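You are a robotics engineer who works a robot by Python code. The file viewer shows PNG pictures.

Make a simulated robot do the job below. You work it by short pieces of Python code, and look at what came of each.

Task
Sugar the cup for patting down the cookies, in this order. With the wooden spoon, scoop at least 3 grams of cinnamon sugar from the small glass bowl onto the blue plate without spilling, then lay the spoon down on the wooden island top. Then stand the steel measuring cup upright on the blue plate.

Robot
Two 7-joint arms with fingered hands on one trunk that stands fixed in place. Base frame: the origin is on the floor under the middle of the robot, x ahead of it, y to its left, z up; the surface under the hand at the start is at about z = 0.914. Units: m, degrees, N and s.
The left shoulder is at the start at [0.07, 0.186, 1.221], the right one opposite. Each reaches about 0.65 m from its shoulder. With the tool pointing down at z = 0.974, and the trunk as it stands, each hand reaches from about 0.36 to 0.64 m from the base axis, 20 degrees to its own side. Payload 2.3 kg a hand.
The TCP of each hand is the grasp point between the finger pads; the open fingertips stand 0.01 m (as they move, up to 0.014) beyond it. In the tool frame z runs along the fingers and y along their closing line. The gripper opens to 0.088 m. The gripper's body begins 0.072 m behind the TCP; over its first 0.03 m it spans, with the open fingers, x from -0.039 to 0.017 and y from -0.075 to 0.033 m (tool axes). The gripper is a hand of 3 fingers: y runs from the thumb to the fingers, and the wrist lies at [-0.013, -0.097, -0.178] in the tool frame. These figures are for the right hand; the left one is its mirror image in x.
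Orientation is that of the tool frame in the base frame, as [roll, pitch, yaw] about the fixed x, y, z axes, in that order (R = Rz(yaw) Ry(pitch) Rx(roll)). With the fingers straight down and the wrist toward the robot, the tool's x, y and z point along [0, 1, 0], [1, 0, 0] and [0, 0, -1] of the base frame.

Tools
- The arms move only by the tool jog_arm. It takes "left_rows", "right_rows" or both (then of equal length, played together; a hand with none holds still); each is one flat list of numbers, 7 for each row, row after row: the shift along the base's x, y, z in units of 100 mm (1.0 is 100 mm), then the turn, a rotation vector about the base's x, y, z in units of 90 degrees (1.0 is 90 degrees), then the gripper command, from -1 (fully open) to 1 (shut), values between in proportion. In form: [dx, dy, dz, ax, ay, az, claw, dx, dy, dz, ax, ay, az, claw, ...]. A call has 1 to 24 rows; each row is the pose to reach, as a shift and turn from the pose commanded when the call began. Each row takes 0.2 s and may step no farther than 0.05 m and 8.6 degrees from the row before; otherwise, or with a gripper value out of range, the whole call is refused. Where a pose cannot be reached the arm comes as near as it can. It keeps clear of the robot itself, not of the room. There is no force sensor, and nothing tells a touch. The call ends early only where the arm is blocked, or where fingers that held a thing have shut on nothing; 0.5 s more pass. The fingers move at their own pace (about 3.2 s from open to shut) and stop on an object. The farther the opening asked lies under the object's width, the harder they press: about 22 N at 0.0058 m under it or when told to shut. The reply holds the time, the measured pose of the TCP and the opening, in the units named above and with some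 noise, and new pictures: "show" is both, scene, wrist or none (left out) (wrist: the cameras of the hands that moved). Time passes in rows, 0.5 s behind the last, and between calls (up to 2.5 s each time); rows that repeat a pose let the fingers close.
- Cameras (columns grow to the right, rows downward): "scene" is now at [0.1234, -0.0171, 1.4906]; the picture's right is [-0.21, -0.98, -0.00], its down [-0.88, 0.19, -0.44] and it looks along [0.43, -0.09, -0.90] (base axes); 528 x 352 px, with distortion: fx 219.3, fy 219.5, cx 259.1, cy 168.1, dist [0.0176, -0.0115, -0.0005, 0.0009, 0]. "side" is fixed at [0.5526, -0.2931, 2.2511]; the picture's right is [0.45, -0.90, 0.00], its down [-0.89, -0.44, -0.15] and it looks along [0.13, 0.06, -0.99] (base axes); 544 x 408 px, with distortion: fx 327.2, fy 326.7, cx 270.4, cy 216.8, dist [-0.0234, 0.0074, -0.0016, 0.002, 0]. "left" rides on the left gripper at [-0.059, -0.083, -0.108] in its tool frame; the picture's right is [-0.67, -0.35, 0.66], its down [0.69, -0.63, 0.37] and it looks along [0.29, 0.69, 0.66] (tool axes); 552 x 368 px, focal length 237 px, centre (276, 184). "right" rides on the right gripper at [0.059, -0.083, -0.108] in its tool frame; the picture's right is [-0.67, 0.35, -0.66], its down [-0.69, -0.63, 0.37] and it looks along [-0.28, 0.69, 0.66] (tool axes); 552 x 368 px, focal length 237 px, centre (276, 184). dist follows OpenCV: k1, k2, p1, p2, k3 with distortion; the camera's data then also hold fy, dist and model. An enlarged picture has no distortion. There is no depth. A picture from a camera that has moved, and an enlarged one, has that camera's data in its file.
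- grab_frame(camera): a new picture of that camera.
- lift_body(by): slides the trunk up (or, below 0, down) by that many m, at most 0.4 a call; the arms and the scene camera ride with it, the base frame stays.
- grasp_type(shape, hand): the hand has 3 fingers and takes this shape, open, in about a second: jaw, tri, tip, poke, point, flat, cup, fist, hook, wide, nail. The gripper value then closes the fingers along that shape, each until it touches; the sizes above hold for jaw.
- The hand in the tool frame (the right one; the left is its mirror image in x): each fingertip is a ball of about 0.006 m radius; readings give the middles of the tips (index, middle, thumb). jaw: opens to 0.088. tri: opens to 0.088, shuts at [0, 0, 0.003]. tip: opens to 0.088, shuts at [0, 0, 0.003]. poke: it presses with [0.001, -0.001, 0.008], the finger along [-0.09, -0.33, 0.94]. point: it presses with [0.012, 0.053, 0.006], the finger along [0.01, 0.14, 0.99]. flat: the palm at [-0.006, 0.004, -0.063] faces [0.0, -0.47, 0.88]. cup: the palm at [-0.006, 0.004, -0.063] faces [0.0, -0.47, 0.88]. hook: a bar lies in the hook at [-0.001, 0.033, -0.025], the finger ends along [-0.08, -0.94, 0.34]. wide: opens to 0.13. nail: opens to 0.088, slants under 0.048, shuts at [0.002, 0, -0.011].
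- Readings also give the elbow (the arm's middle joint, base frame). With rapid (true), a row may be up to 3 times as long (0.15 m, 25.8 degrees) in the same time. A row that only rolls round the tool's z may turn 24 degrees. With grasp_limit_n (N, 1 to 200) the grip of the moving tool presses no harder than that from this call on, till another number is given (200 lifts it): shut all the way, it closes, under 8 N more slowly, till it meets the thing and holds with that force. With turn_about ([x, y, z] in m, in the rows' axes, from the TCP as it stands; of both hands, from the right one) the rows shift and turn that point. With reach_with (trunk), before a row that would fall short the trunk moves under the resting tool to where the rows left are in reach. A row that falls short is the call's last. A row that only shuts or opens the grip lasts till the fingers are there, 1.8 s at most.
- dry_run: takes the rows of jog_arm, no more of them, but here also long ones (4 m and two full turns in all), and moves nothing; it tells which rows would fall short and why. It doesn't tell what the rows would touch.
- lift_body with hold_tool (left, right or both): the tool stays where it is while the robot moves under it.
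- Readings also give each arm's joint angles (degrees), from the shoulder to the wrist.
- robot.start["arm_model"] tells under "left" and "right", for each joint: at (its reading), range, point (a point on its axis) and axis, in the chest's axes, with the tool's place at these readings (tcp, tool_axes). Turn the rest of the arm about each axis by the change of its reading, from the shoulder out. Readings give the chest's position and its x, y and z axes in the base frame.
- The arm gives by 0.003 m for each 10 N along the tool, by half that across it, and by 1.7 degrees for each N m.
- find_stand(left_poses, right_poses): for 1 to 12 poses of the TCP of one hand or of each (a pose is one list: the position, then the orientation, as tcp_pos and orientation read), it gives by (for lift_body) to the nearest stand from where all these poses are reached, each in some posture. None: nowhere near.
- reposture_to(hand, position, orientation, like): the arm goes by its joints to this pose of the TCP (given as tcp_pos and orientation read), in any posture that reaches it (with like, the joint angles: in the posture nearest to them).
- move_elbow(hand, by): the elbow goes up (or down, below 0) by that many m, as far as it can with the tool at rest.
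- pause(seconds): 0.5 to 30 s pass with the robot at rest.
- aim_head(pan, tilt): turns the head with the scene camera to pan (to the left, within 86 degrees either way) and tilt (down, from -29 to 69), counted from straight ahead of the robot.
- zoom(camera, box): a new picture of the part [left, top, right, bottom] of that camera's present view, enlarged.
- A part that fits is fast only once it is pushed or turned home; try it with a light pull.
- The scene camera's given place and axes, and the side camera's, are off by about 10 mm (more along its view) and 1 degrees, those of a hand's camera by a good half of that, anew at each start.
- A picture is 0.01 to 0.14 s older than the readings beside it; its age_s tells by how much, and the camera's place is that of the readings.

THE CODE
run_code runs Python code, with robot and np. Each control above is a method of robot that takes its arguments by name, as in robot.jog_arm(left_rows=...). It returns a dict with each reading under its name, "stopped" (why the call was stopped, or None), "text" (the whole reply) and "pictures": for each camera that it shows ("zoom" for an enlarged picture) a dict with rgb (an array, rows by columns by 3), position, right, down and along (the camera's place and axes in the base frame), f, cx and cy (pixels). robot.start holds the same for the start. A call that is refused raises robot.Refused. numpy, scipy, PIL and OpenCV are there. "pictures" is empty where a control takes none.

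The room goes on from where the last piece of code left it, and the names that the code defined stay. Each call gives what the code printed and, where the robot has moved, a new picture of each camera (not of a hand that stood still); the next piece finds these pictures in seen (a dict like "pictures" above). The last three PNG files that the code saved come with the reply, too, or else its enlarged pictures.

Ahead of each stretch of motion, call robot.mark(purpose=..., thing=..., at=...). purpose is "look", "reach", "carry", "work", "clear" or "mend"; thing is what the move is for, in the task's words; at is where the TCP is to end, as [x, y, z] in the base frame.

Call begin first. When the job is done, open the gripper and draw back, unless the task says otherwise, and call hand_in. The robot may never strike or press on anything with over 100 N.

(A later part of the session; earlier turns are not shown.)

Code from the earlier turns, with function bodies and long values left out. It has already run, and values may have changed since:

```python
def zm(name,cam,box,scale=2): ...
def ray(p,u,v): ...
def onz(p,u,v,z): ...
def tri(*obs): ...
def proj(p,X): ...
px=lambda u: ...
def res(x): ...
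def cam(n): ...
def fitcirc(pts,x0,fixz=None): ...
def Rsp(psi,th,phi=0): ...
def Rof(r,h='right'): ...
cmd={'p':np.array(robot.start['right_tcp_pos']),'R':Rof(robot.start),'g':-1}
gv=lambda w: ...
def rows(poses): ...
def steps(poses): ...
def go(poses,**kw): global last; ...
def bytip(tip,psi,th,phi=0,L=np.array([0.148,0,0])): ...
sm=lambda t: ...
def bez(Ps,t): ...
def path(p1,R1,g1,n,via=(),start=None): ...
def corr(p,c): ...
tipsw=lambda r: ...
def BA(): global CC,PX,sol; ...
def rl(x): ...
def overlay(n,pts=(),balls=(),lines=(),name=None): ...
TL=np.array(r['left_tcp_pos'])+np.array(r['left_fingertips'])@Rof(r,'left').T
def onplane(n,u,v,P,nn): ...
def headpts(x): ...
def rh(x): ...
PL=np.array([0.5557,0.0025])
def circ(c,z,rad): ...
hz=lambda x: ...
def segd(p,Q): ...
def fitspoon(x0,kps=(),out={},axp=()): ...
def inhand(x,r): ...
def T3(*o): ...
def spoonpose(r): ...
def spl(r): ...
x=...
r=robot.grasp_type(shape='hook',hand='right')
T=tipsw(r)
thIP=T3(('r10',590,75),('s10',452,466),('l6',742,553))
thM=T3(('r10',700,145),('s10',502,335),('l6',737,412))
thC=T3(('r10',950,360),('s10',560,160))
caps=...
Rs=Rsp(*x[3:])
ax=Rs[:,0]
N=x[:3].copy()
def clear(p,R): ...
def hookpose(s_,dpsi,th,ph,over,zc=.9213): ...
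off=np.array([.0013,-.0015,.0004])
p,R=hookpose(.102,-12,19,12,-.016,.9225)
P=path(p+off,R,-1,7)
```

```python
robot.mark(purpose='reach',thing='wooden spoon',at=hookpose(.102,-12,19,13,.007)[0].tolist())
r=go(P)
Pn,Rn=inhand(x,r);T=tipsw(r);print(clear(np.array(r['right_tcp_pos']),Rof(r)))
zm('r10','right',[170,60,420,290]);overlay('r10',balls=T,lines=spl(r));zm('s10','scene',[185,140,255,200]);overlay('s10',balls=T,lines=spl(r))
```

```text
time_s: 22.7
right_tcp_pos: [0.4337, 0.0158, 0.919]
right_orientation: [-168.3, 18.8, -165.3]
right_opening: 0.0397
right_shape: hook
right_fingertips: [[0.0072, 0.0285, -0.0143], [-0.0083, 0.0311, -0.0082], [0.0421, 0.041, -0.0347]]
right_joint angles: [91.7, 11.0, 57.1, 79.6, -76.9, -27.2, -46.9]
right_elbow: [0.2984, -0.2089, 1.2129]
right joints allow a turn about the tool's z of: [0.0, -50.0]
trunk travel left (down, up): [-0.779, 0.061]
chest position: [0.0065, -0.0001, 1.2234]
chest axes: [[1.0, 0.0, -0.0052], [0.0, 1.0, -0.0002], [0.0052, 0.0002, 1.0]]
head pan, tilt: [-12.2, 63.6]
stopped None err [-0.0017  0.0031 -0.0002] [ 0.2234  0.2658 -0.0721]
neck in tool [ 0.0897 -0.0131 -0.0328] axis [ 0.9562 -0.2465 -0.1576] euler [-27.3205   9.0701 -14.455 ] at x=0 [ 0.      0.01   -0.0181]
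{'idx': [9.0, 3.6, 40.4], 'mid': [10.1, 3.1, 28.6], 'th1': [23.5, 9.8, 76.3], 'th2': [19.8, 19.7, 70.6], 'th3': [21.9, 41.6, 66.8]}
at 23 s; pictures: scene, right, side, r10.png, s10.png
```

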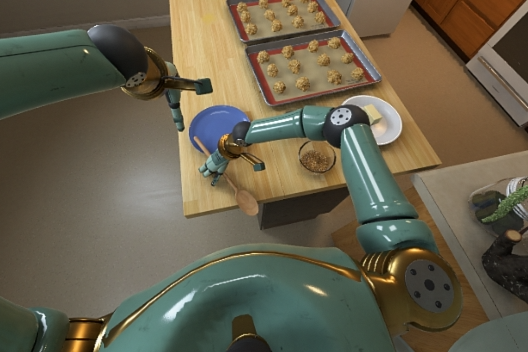

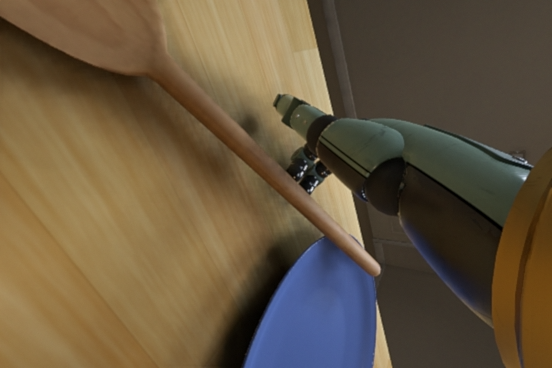

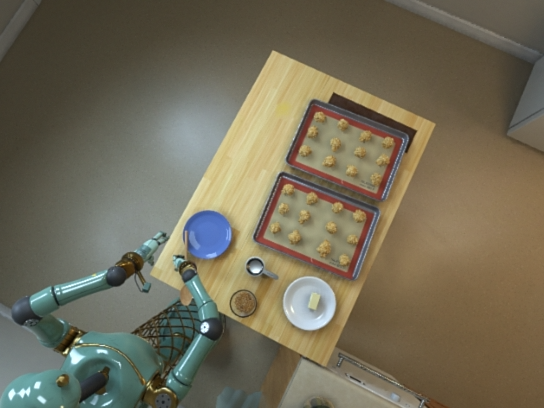

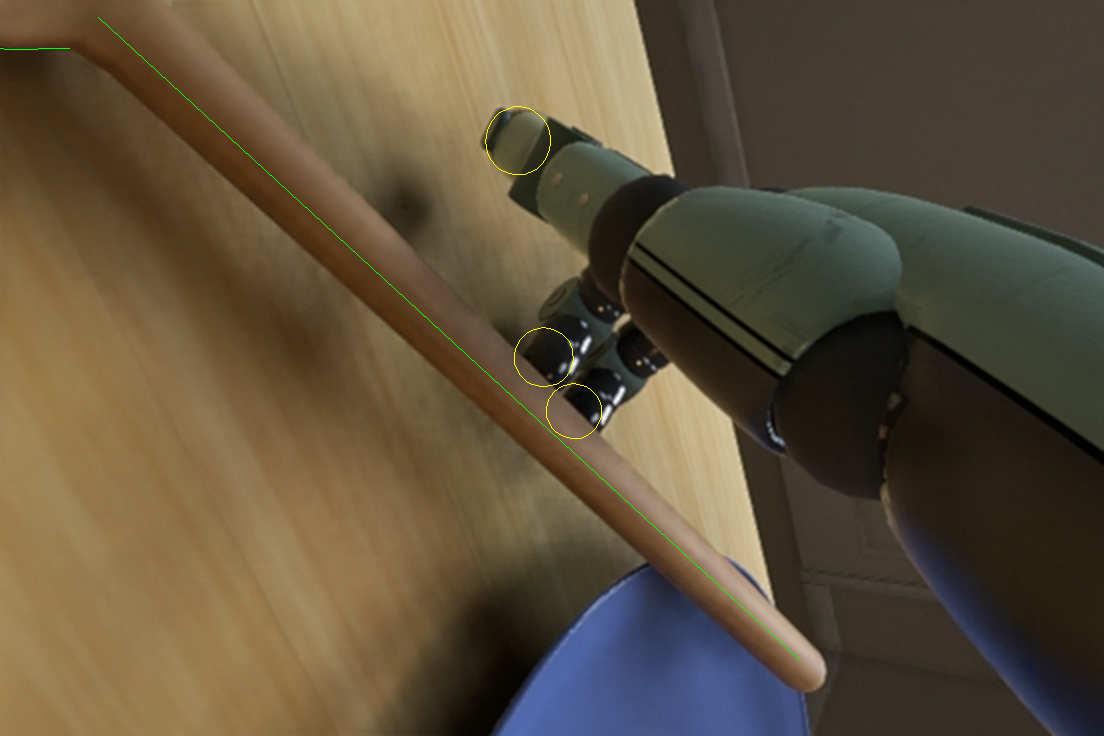

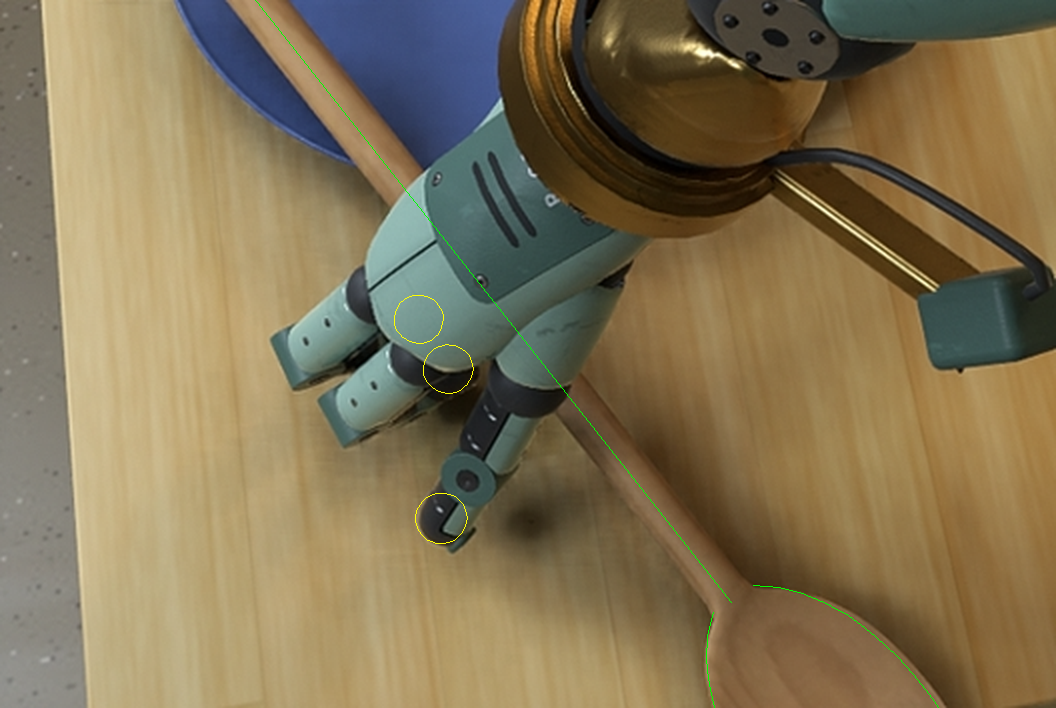

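```python
off=np.array([.0016,-.0025,.0002])
p,R=hookpose(.102,-12,19,13,.006,.9206)
v=cmd['p'].copy();v[2]=(p+off)[2]-.0005
P=path(p+off,R,-1,6,via=[v])
r=go(P)
Pn,Rn=inhand(x,r);T=tipsw(r);print(T,clear(np.array(r['right_tcp_pos']),Rof(r)))
zm('r10','right',[170,60,420,290]);overlay('r10',balls=T,lines=spl(r));zm('s10','scene',[185,140,255,200]);overlay('s10',balls=T,lines=spl(r))
```

```text
time_s: 24.3
right_tcp_pos: [0.4464, -0.0046, 0.9164]
right_orientation: [-167.3, 18.7, -164.8]
right_opening: 0.0397
right_shape: hook
right_fingertips: [[0.0072, 0.0285, -0.0143], [-0.0083, 0.0311, -0.0082], [0.0421, 0.041, -0.0347]]
right_joint angles: [90.3, 14.0, 58.7, 77.3, -73.8, -29.8, -54.2]
right_elbow: [0.3003, -0.2234, 1.2115]
right joints allow a turn about the tool's z of: [0.0, -50.0]
trunk travel left (down, up): [-0.779, 0.061]
chest position: [0.0063, -0.0002, 1.2234]
chest axes: [[1.0, 0.0, -0.0051], [0.0, 1.0, -0.0002], [0.0051, 0.0002, 1.0]]
head pan, tilt: [-12.2, 63.6]
stopped None err [ 0.001   0.0034 -0.0012] [0.1964 0.3634 0.4276]
neck in tool [ 0.0955  0.0086 -0.0423] axis [ 0.9583 -0.2407 -0.1541] euler [-28.1445   8.8654 -14.0996] at x=0 [ 0.      0.0326 -0.0269]
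[[0.4293 0.0228 0.9214]
 [0.4452 0.0284 0.9202]
 [0.3877 0.0288 0.9264]] {'idx': [1.7, 0.5, 25.3], 'mid': [4.3, -0.1, 14.0], 'th1': [0.7, 6.5, 60.4], 'th2': [-0.3, 16.5, 56.4], 'th3': [19.1, 38.7, 53.7]}
at 24 s; pictures: scene, right, side, r10.png, s10.png
```

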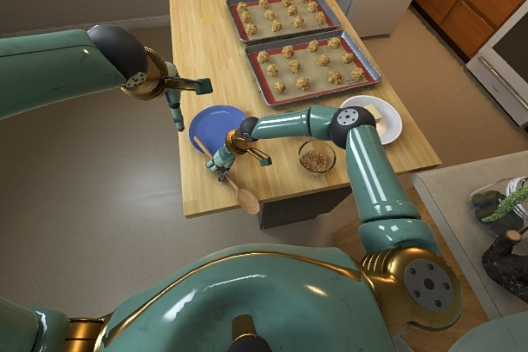

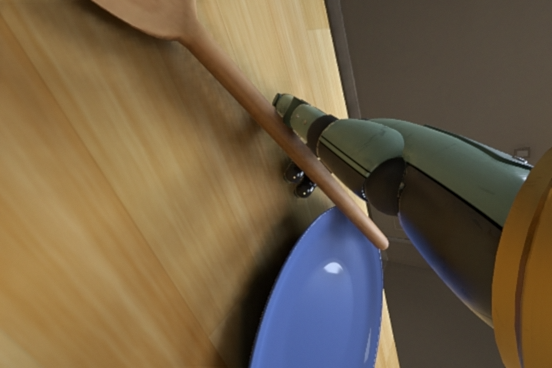

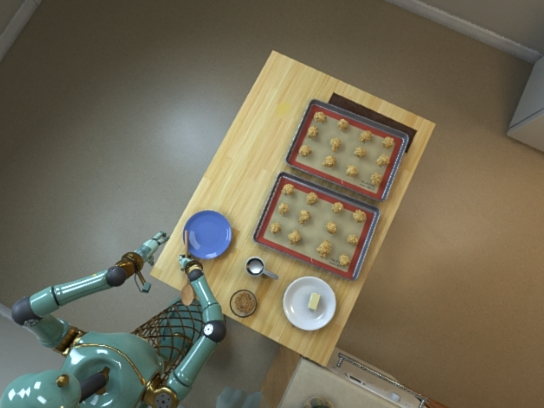

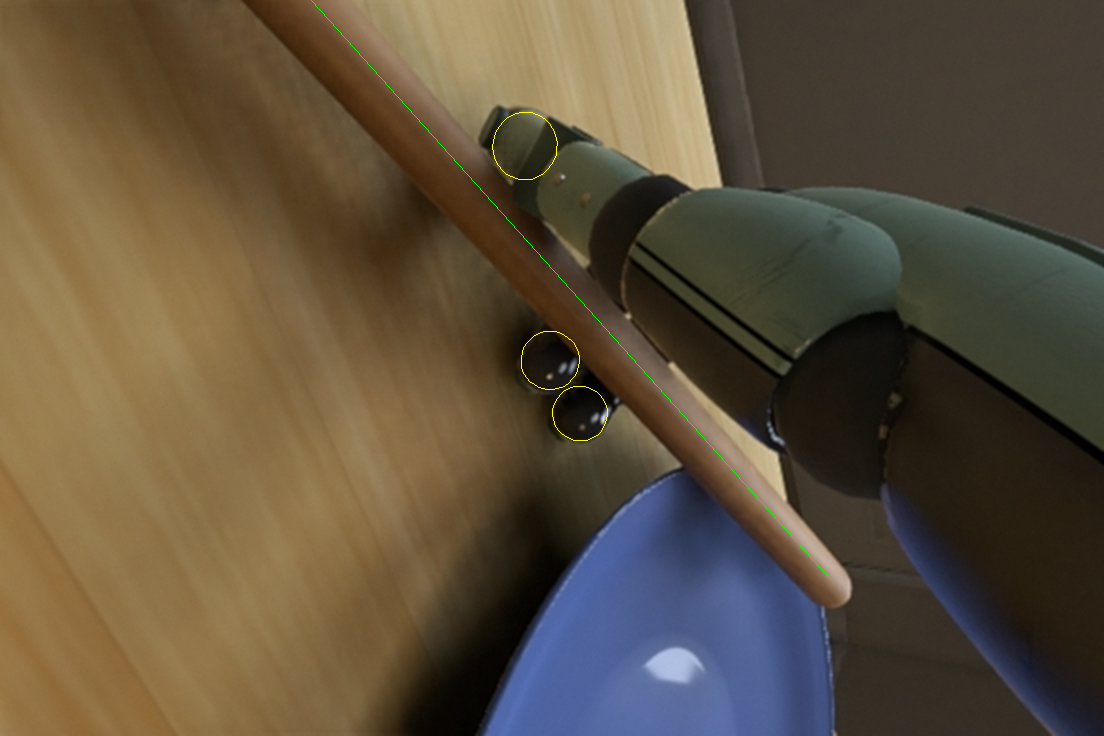

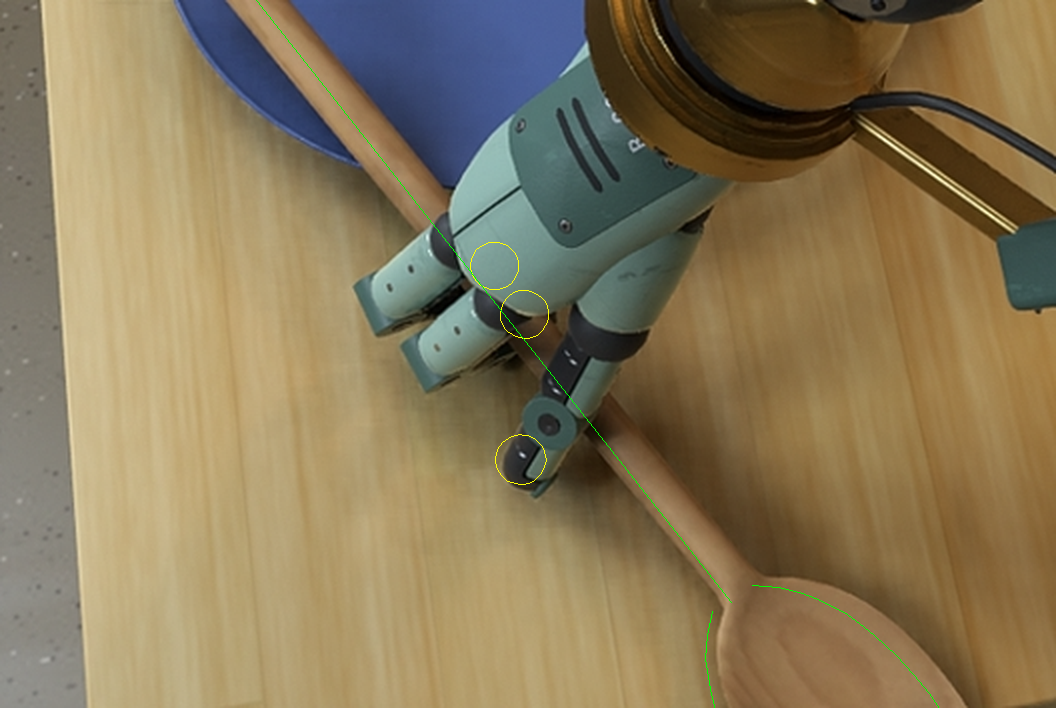

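```python
piv=np.array([.007,.031,-.02])
def pivpath(piv,w1,R1,g1,n,via=()):
    w0=cmd['p']+cmd['R']@piv
    return [(w-R@piv,R,g) for w,R,g in path(w1,R1,g1,n,via=via,start=(w0,cmd['R'],cmd['g']))]
w=cmd['p']+cmd['R']@piv
yh=Rsp(x[3],0)[:,1]
P=pivpath(piv,w+[0,0,.007]+yh*.004+ax*.003,Rsp(199,6,13),-.3,7)
r=go(P,grasp_limit_n=7)
T=tipsw(r);print(T)
zm('r10','right',[0,0,552,368]);overlay('r10',balls=T);zm('s9','scene',[178,130,270,222]);overlay('s9',balls=T);zm('l6','left',[330,200,552,368])
```

```text
time_s: 26.2
right_tcp_pos: [0.4404, -0.0022, 0.9208]
right_orientation: [-167.2, 5.8, -160.8]
right_opening: 0.028
right_shape: hook
right_fingertips: [[0.006, 0.0159, -0.0218], [-0.0098, 0.0174, -0.0176], [0.0337, 0.0446, -0.036]]
right_joint angles: [84.9, 6.4, 67.9, 55.8, -58.6, -53.2, -73.1]
right_elbow: [0.299, -0.1863, 1.1905]
right joints allow a turn about the tool's z of: [20.0, -10.0]
trunk travel left (down, up): [-0.779, 0.061]
chest position: [0.0068, -0.0001, 1.2234]
chest axes: [[1.0, 0.0, -0.0055], [0.0, 1.0, -0.0002], [0.0055, 0.0002, 1.0]]
head pan, tilt: [-12.2, 63.6]
stopped None err [-0.0004  0.0029 -0.0013] [0.1225 0.2541 0.2206]
[[0.4264 0.0145 0.9378]
 [0.4415 0.0203 0.935 ]
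 [0.3894 0.0345 0.9425]]
at 26 s; pictures: scene, right, side, r10.png, s9.png, l6.png
```

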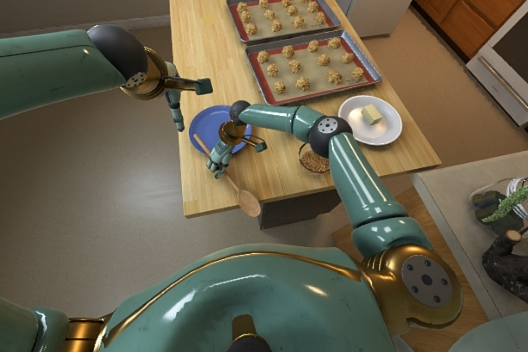

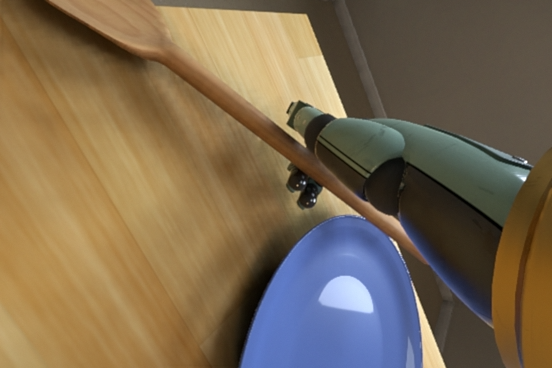

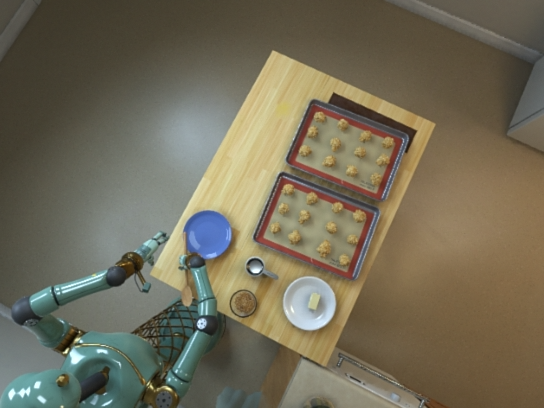

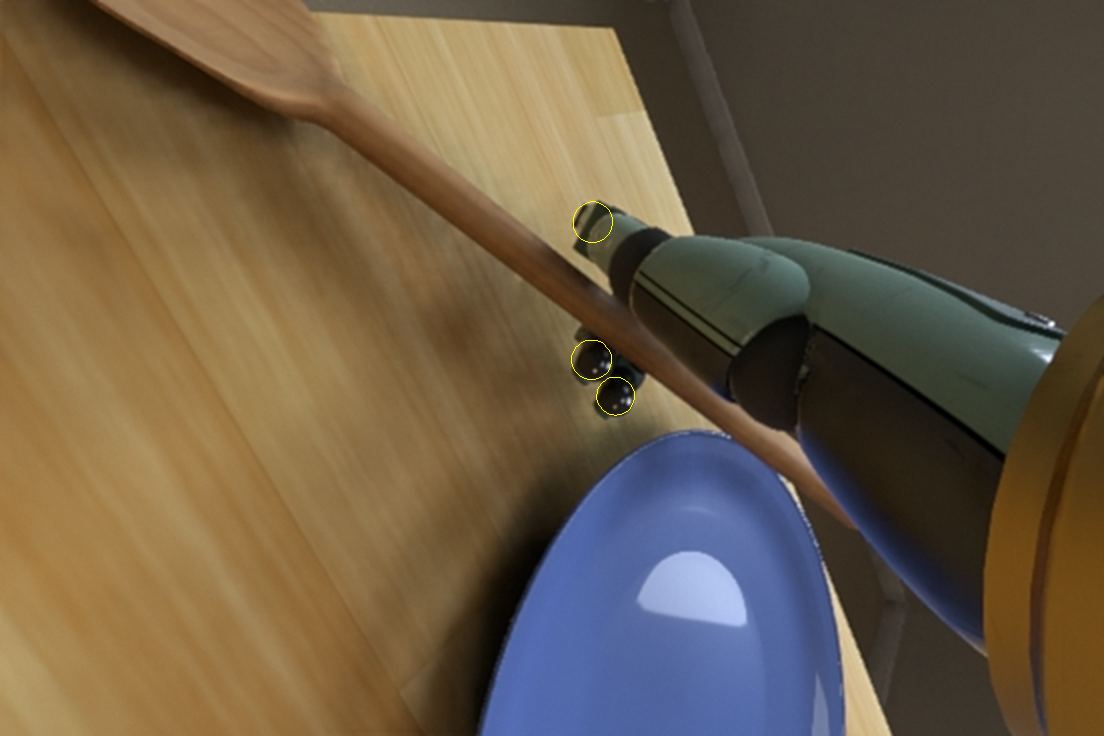

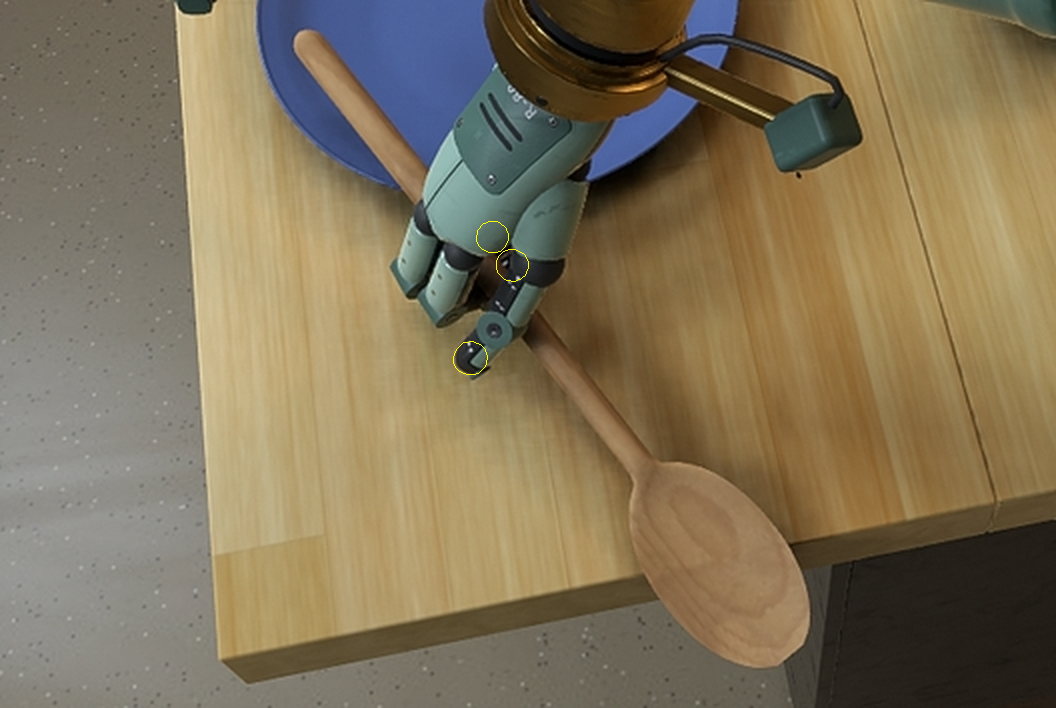

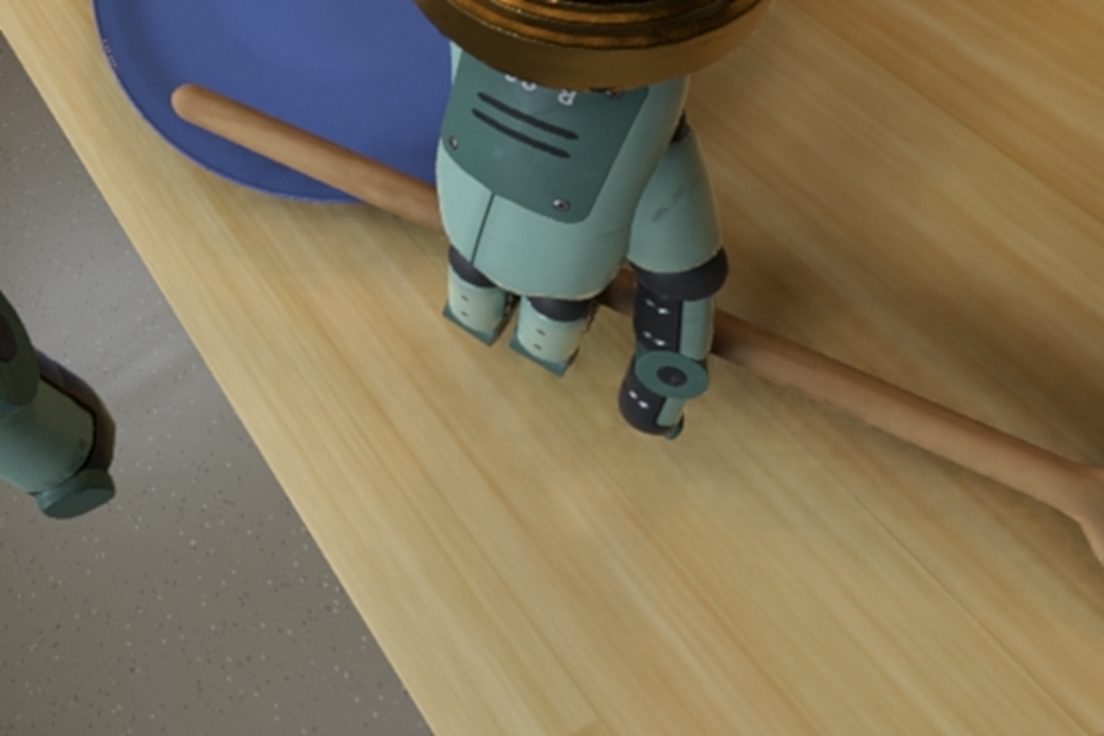

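```python
piv=np.array([.007,.026,-.033])
w=cmd['p']+cmd['R']@piv
P=pivpath(piv,w+[0,0,.002]+yh*.002-ax*.002,Rsp(200,3,11),.4,6)
r=go(P)
T=tipsw(r);print(T)
zm('r10','right',[0,0,552,368]);overlay('r10',balls=T);zm('s9','scene',[178,130,270,222]);overlay('s9',balls=T);zm('l6','left',[330,200,552,368])
```

```text
time_s: 28.6
right_tcp_pos: [0.439, 0.0011, 0.9228]
right_orientation: [-169.1, 3.0, -160.1]
right_opening: 0.0205
right_shape: hook
right_fingertips: [[0.0063, 0.0103, -0.0283], [-0.0089, 0.0095, -0.024], [0.0337, 0.0446, -0.036]]
right_joint angles: [82.9, 3.7, 70.1, 48.0, -55.1, -58.7, -78.3]
right_elbow: [0.2948, -0.1806, 1.1871]
right joints allow a turn about the tool's z of: [30.0, -10.0]
trunk travel left (down, up): [-0.779, 0.061]
chest position: [0.0068, -0.0001, 1.2234]
chest axes: [[1.0, 0.0, -0.0055], [0.0, 1.0, -0.0002], [0.0055, 0.0002, 1.0]]
head pan, tilt: [-12.2, 63.6]
stopped None err [-0.0017  0.0027  0.    ] [ 0.0939  0.0341 -0.0948]
[[0.4265 0.013  0.9483]
 [0.4416 0.0168 0.945 ]
 [0.3888 0.0367 0.9479]]
at 29 s; pictures: scene, right, side, r10.png, s9.png, l6.png
```

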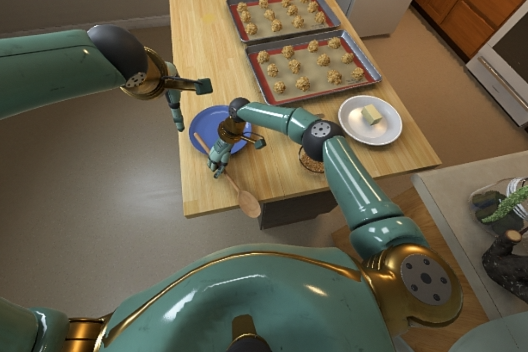

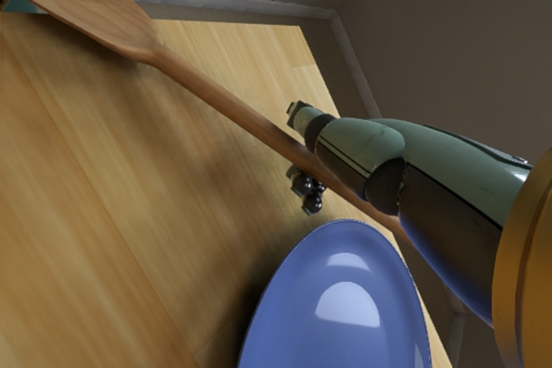

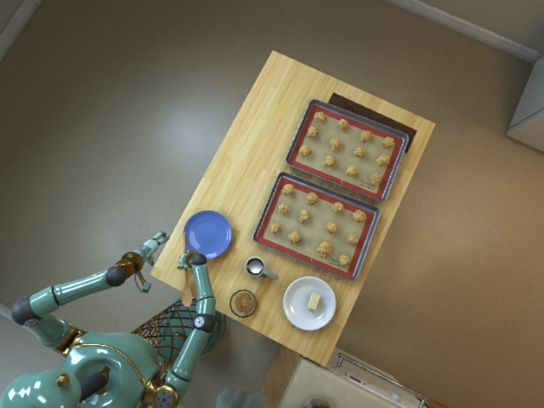

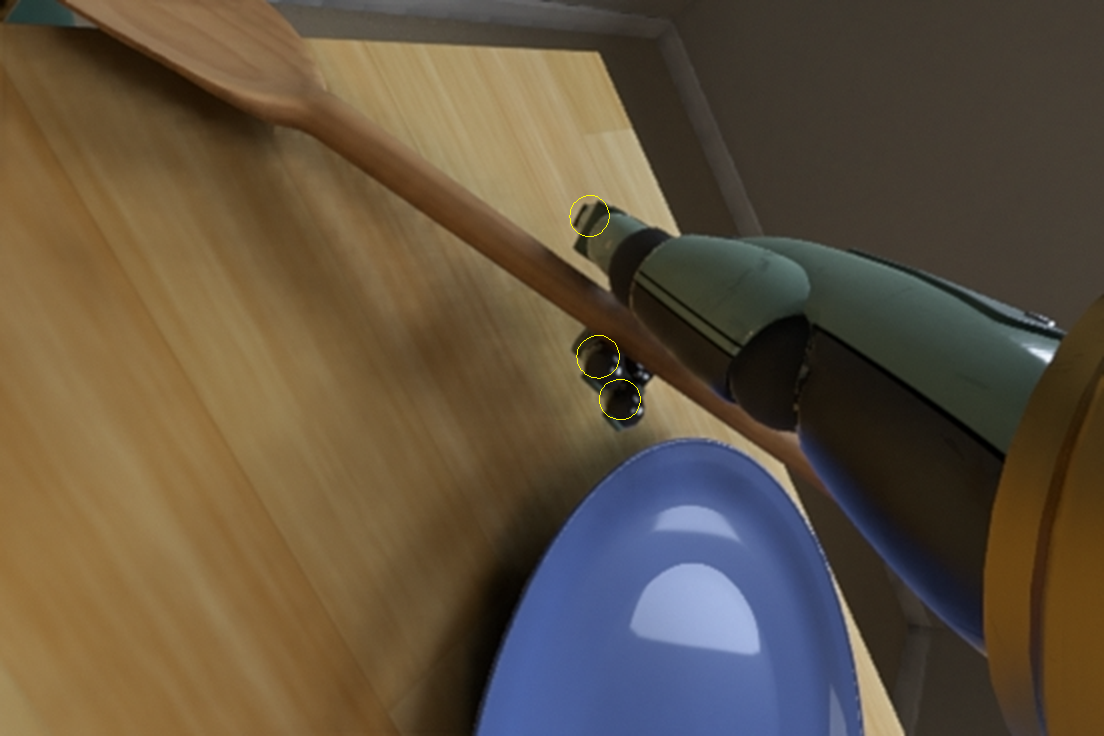

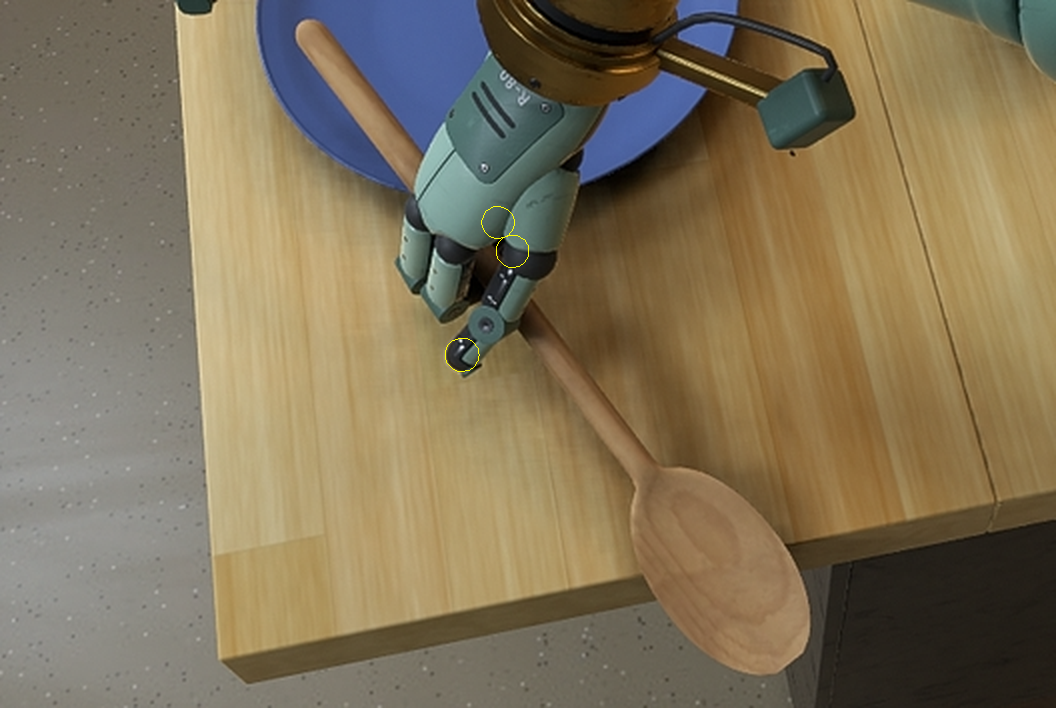

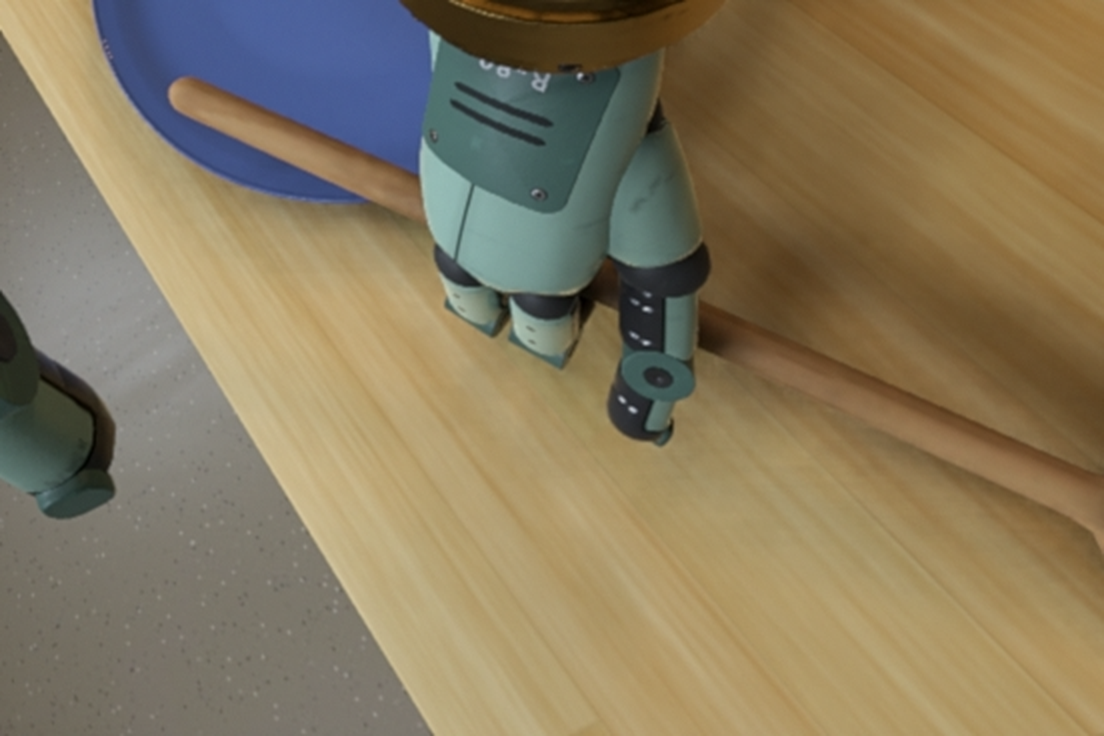

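```python
x=fitspoon([.338,-.02,.93,207,14,0],kps=[('h','s9',312,36),('h','l6',189,97),('i','r10',312,107),('i','s9',647,474),('k','s9',776,673),('m','s9',802,653)],
out={'r10':[(280,14),(305,45),(320,75)],'s9':[(700,473),(750,510),(785,556),(808,615),(745,671),(700,643),(660,600),(635,545)]},axp=[('r10',450,206),('r10',560,283),('l6',900,403),('l6',1050,480)])
Pn,Rn=inhand(x,r)
p=cmd['p']+[0,0,.002];R=cmd['R']
r=go([(p,R,1),(p,R,1)],grasp_limit_n=15)
T=tipsw(r);print(T)
zm('r10','right',[0,0,552,368]);overlay('r10',lines=spl(r));zm('s9','scene',[178,130,270,222]);overlay('s9',lines=spl(r));zm('r11','right',[260,120,380,230])
```

```text
spoon [  0.337   -0.0201   0.9271 206.9824  13.9047   1.6343] rms 0.7618749728113176 2.8041093878124257
neck in tool [ 0.1028  0.0127 -0.0123] axis [ 0.9745 -0.0817  0.2088] euler [ -9.8068 -12.0505  -4.7908] at x=0 [ 0.      0.0213 -0.0343]
time_s: 29.5
right_tcp_pos: [0.44, 0.0011, 0.9254]
right_orientation: [-169.1, 3.0, -160.1]
right_opening: 0.0122
right_shape: hook
right_fingertips: [[0.0067, 0.0059, -0.0343], [-0.0087, 0.0053, -0.0308], [0.0337, 0.0446, -0.036]]
right_joint angles: [83.3, 3.7, 70.2, 48.0, -55.0, -59.0, -78.1]
right_elbow: [0.2973, -0.1776, 1.1872]
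right joints allow a turn about the tool's z of: [30.0, -10.0]
trunk travel left (down, up): [-0.779, 0.061]
chest position: [0.0068, -0.0001, 1.2234]
chest axes: [[1.0, 0.0, -0.0055], [0.0, 1.0, -0.0002], [0.0055, 0.0002, 1.0]]
head pan, tilt: [-12.2, 63.6]
stopped None err [-0.0007  0.0027  0.0006] [ 0.0939  0.0341 -0.0948]
[[0.4279 0.0098 0.9576]
 [0.443  0.0139 0.9551]
 [0.3898 0.0367 0.9505]]
at 30 s; pictures: scene, right, side, r10.png, s9.png, r11.png
```

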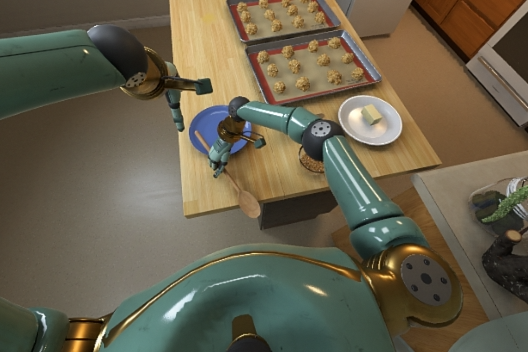

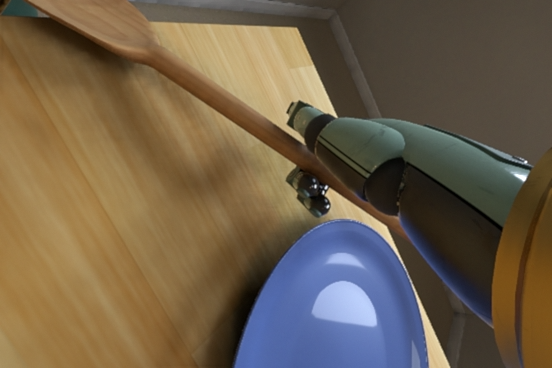

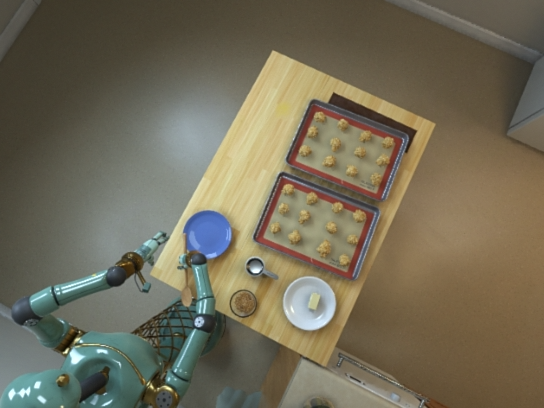

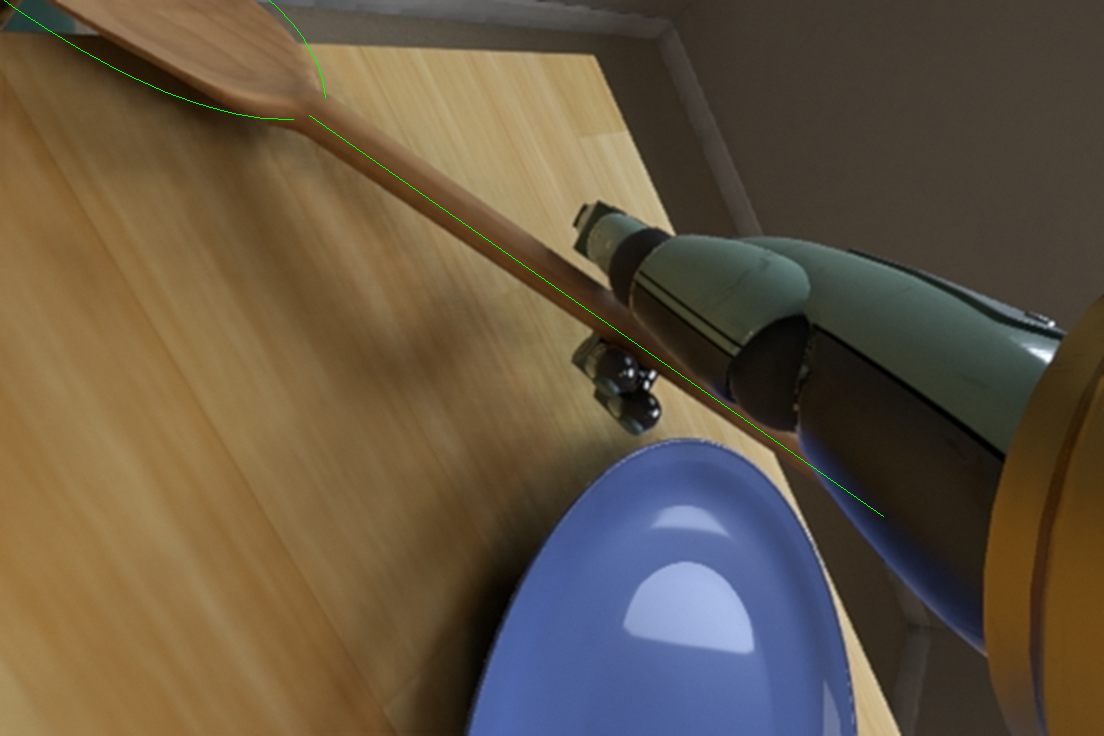

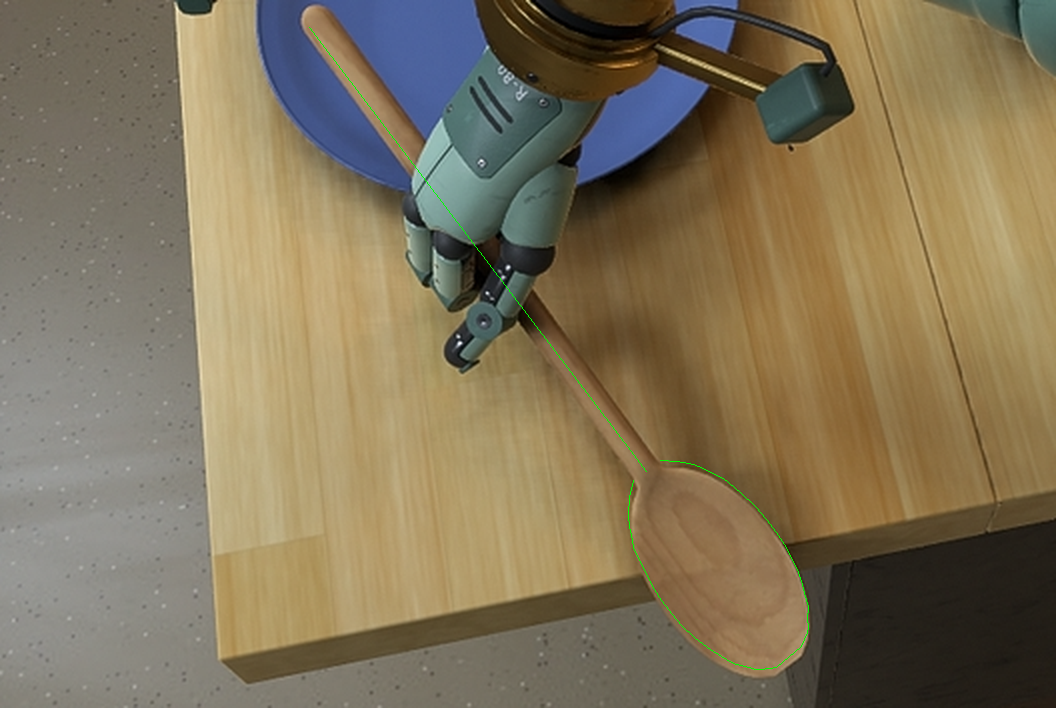

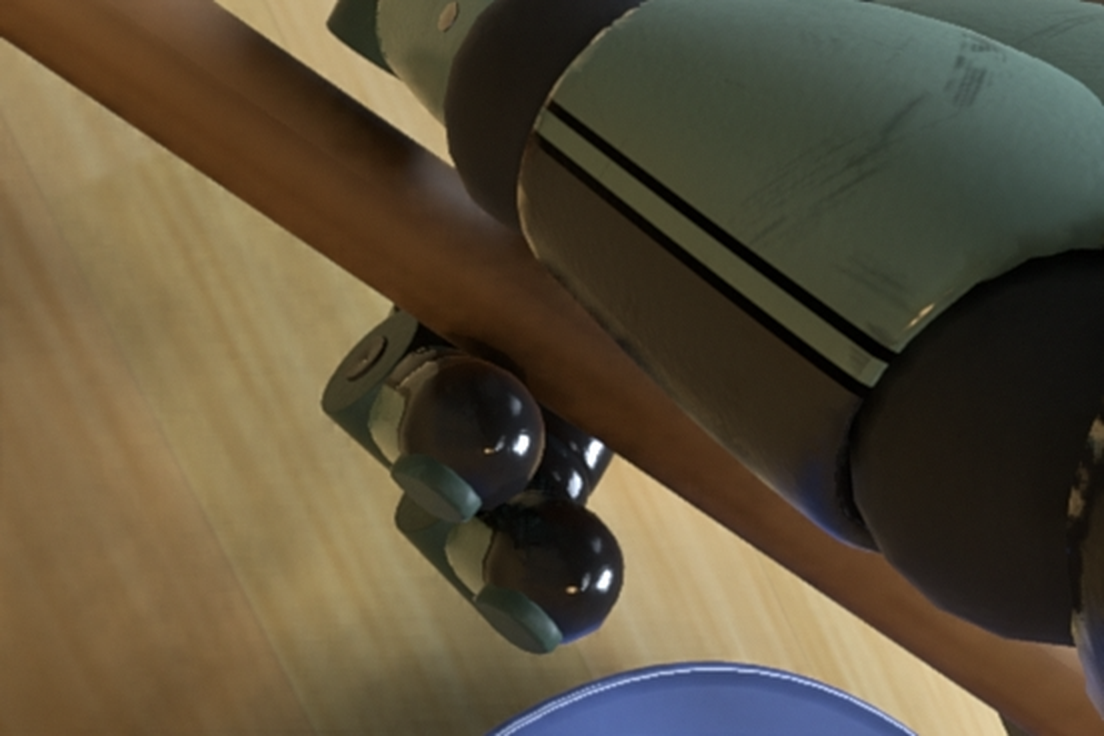

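```python
x=fitspoon(x,kps=[('h','s9',319,21),('i','r10',306,108),('i','s9',647,474),('k','s9',776,676),('m','s9',801,657)],
out={'r10':[(272,14),(295,42),(312,72)],'s9':[(700,476),(750,515),(785,562),(806,615),(745,673),(700,643),(660,596),(637,545)]},axp=[('r10',450,205),('r10',560,279),('r11',200,82),('r11',400,222)])
Pn,Rn=inhand(x,r)
p=cmd['p']+[-.003,-.015,.025]
robot.mark(purpose='carry',thing='wooden spoon',at=[.38,-.36,1.10])
r=go(path(p,Rsp(196,3,6),1,6))
zm('r10','right',[0,0,552,368]);overlay('r10',lines=spl(r));zm('s9','scene',[178,120,280,225]);overlay('s9',lines=spl(r));zm('r11','right',[260,120,380,230])
```

```text
spoon [  0.3358  -0.0206   0.9275 206.2334  17.4687 -10.8079] rms 0.688993161616106 1.8522742466614863
neck in tool [ 0.1051  0.0134 -0.0103] axis [ 0.9625 -0.056   0.2655] euler [-22.3928 -15.399   -3.3314] at x=0 [ 0.      0.0195 -0.0393]
time_s: 32.0
right_tcp_pos: [0.4364, -0.0139, 0.9503]
right_orientation: [-174.2, 3.0, -163.9]
right_opening: 0.0012
right_shape: hook
right_fingertips: [[0.0062, 0.0024, -0.0435], [-0.0093, 0.0021, -0.0442], [0.0337, 0.0446, -0.036]]
right_joint angles: [86.6, 13.1, 71.7, 59.0, -52.3, -57.0, -75.2]
right_elbow: [0.296, -0.2163, 1.2032]
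right joints allow a turn about the tool's z of: [30.0, -20.0]
trunk travel left (down, up): [-0.779, 0.061]
chest position: [0.0067, -0.0005, 1.2234]
chest axes: [[1.0, 0.0, -0.0054], [0.0, 1.0, 0.0001], [0.0054, -0.0001, 1.0]]
head pan, tilt: [-12.2, 63.6]
stopped None err [-0.0013  0.0027  0.0005] [0.1919 0.0552 0.1105]
at 32 s; pictures: scene, right, side, r10.png, s9.png, r11.png
```

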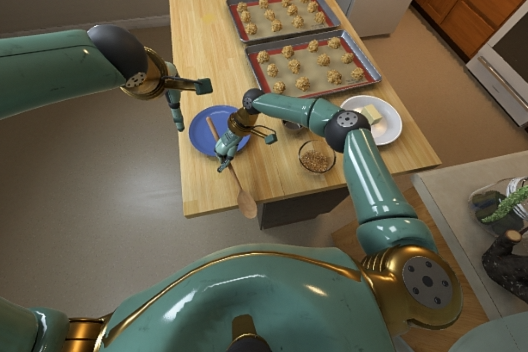

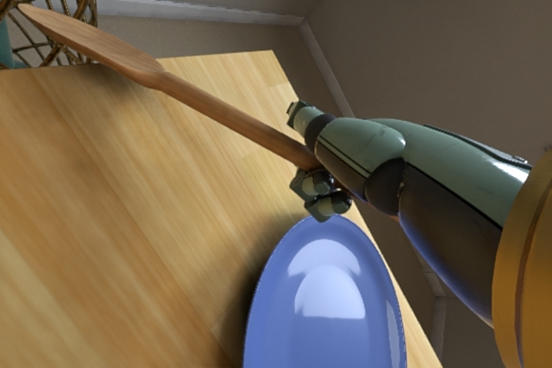

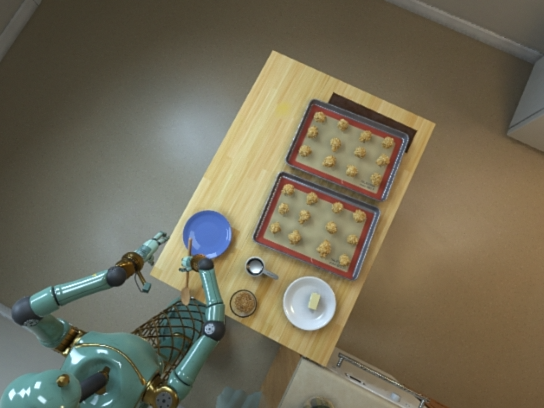

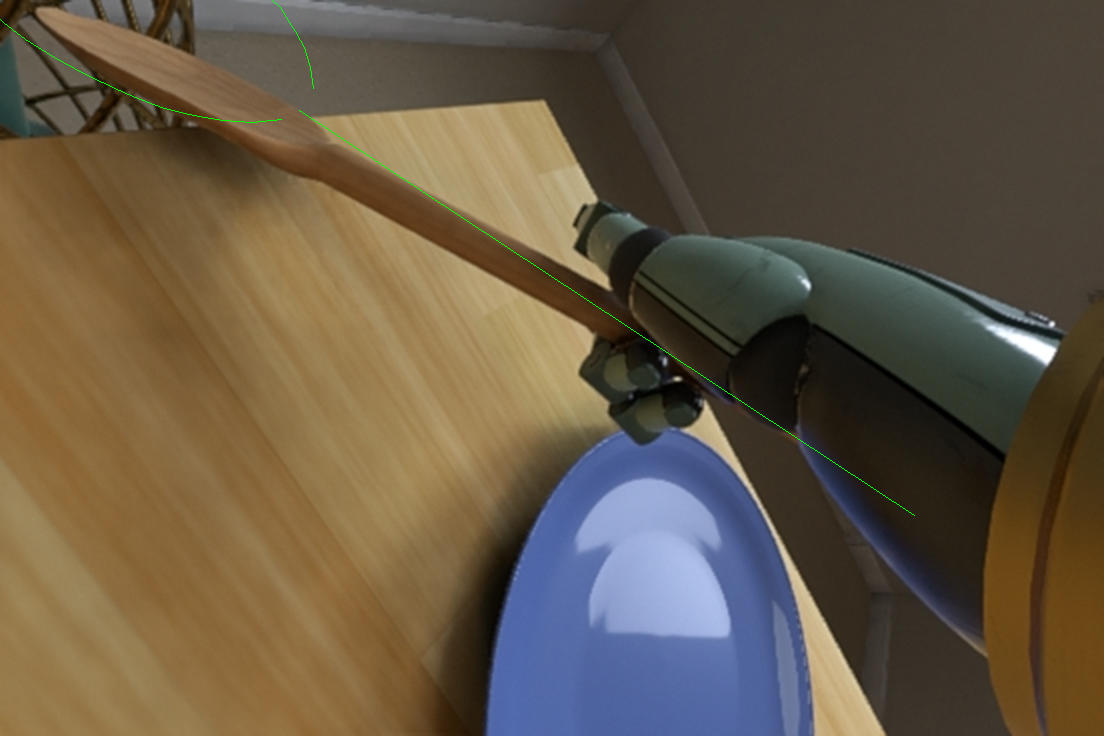

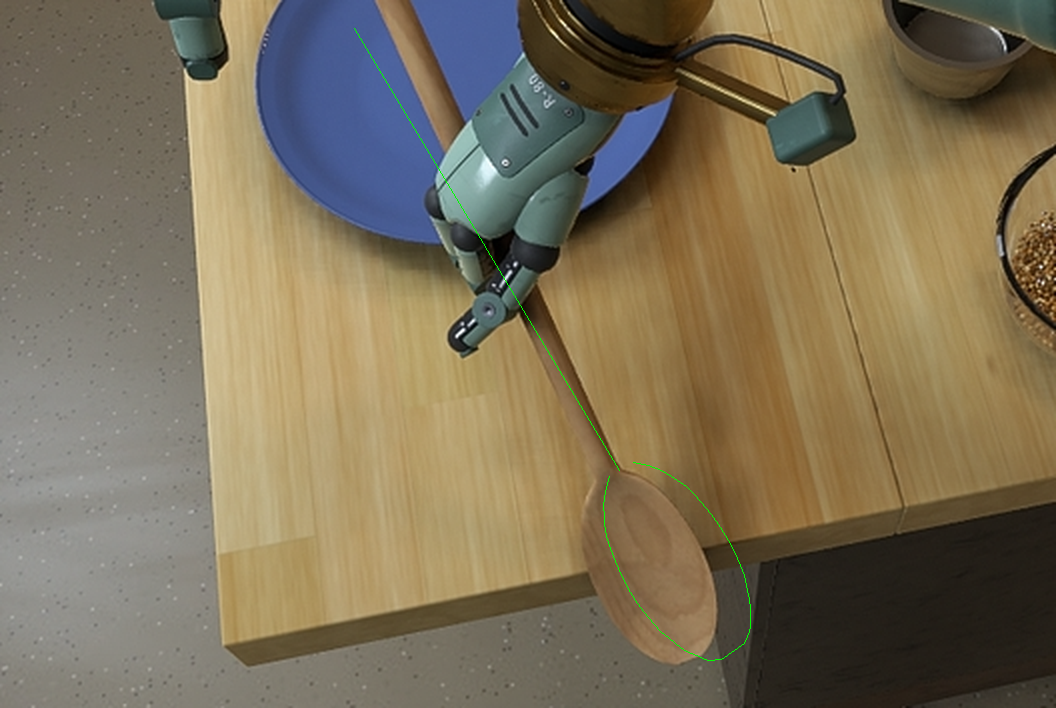

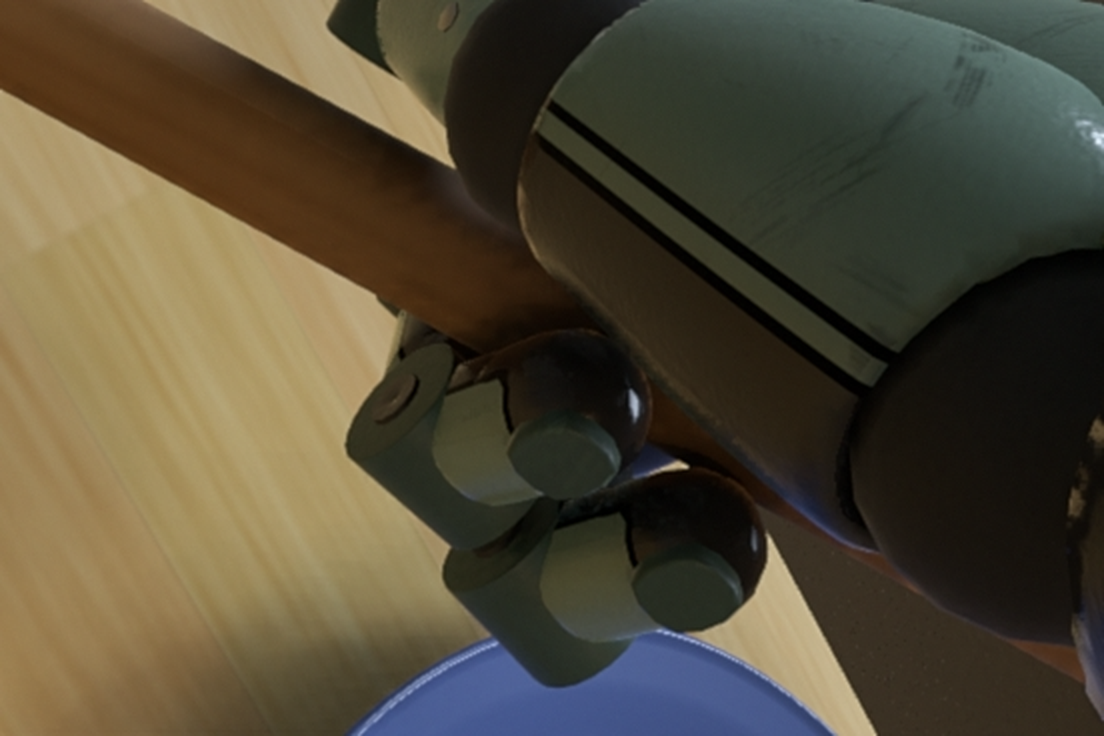

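```python
zm('r12','right',[0,0,200,120]);zm('s9','scene',[178,110,280,225]);zm('t5','side',[160,225,215,312])
```

```text
at 32 s; pictures: r12.png, s9.png, t5.png
```

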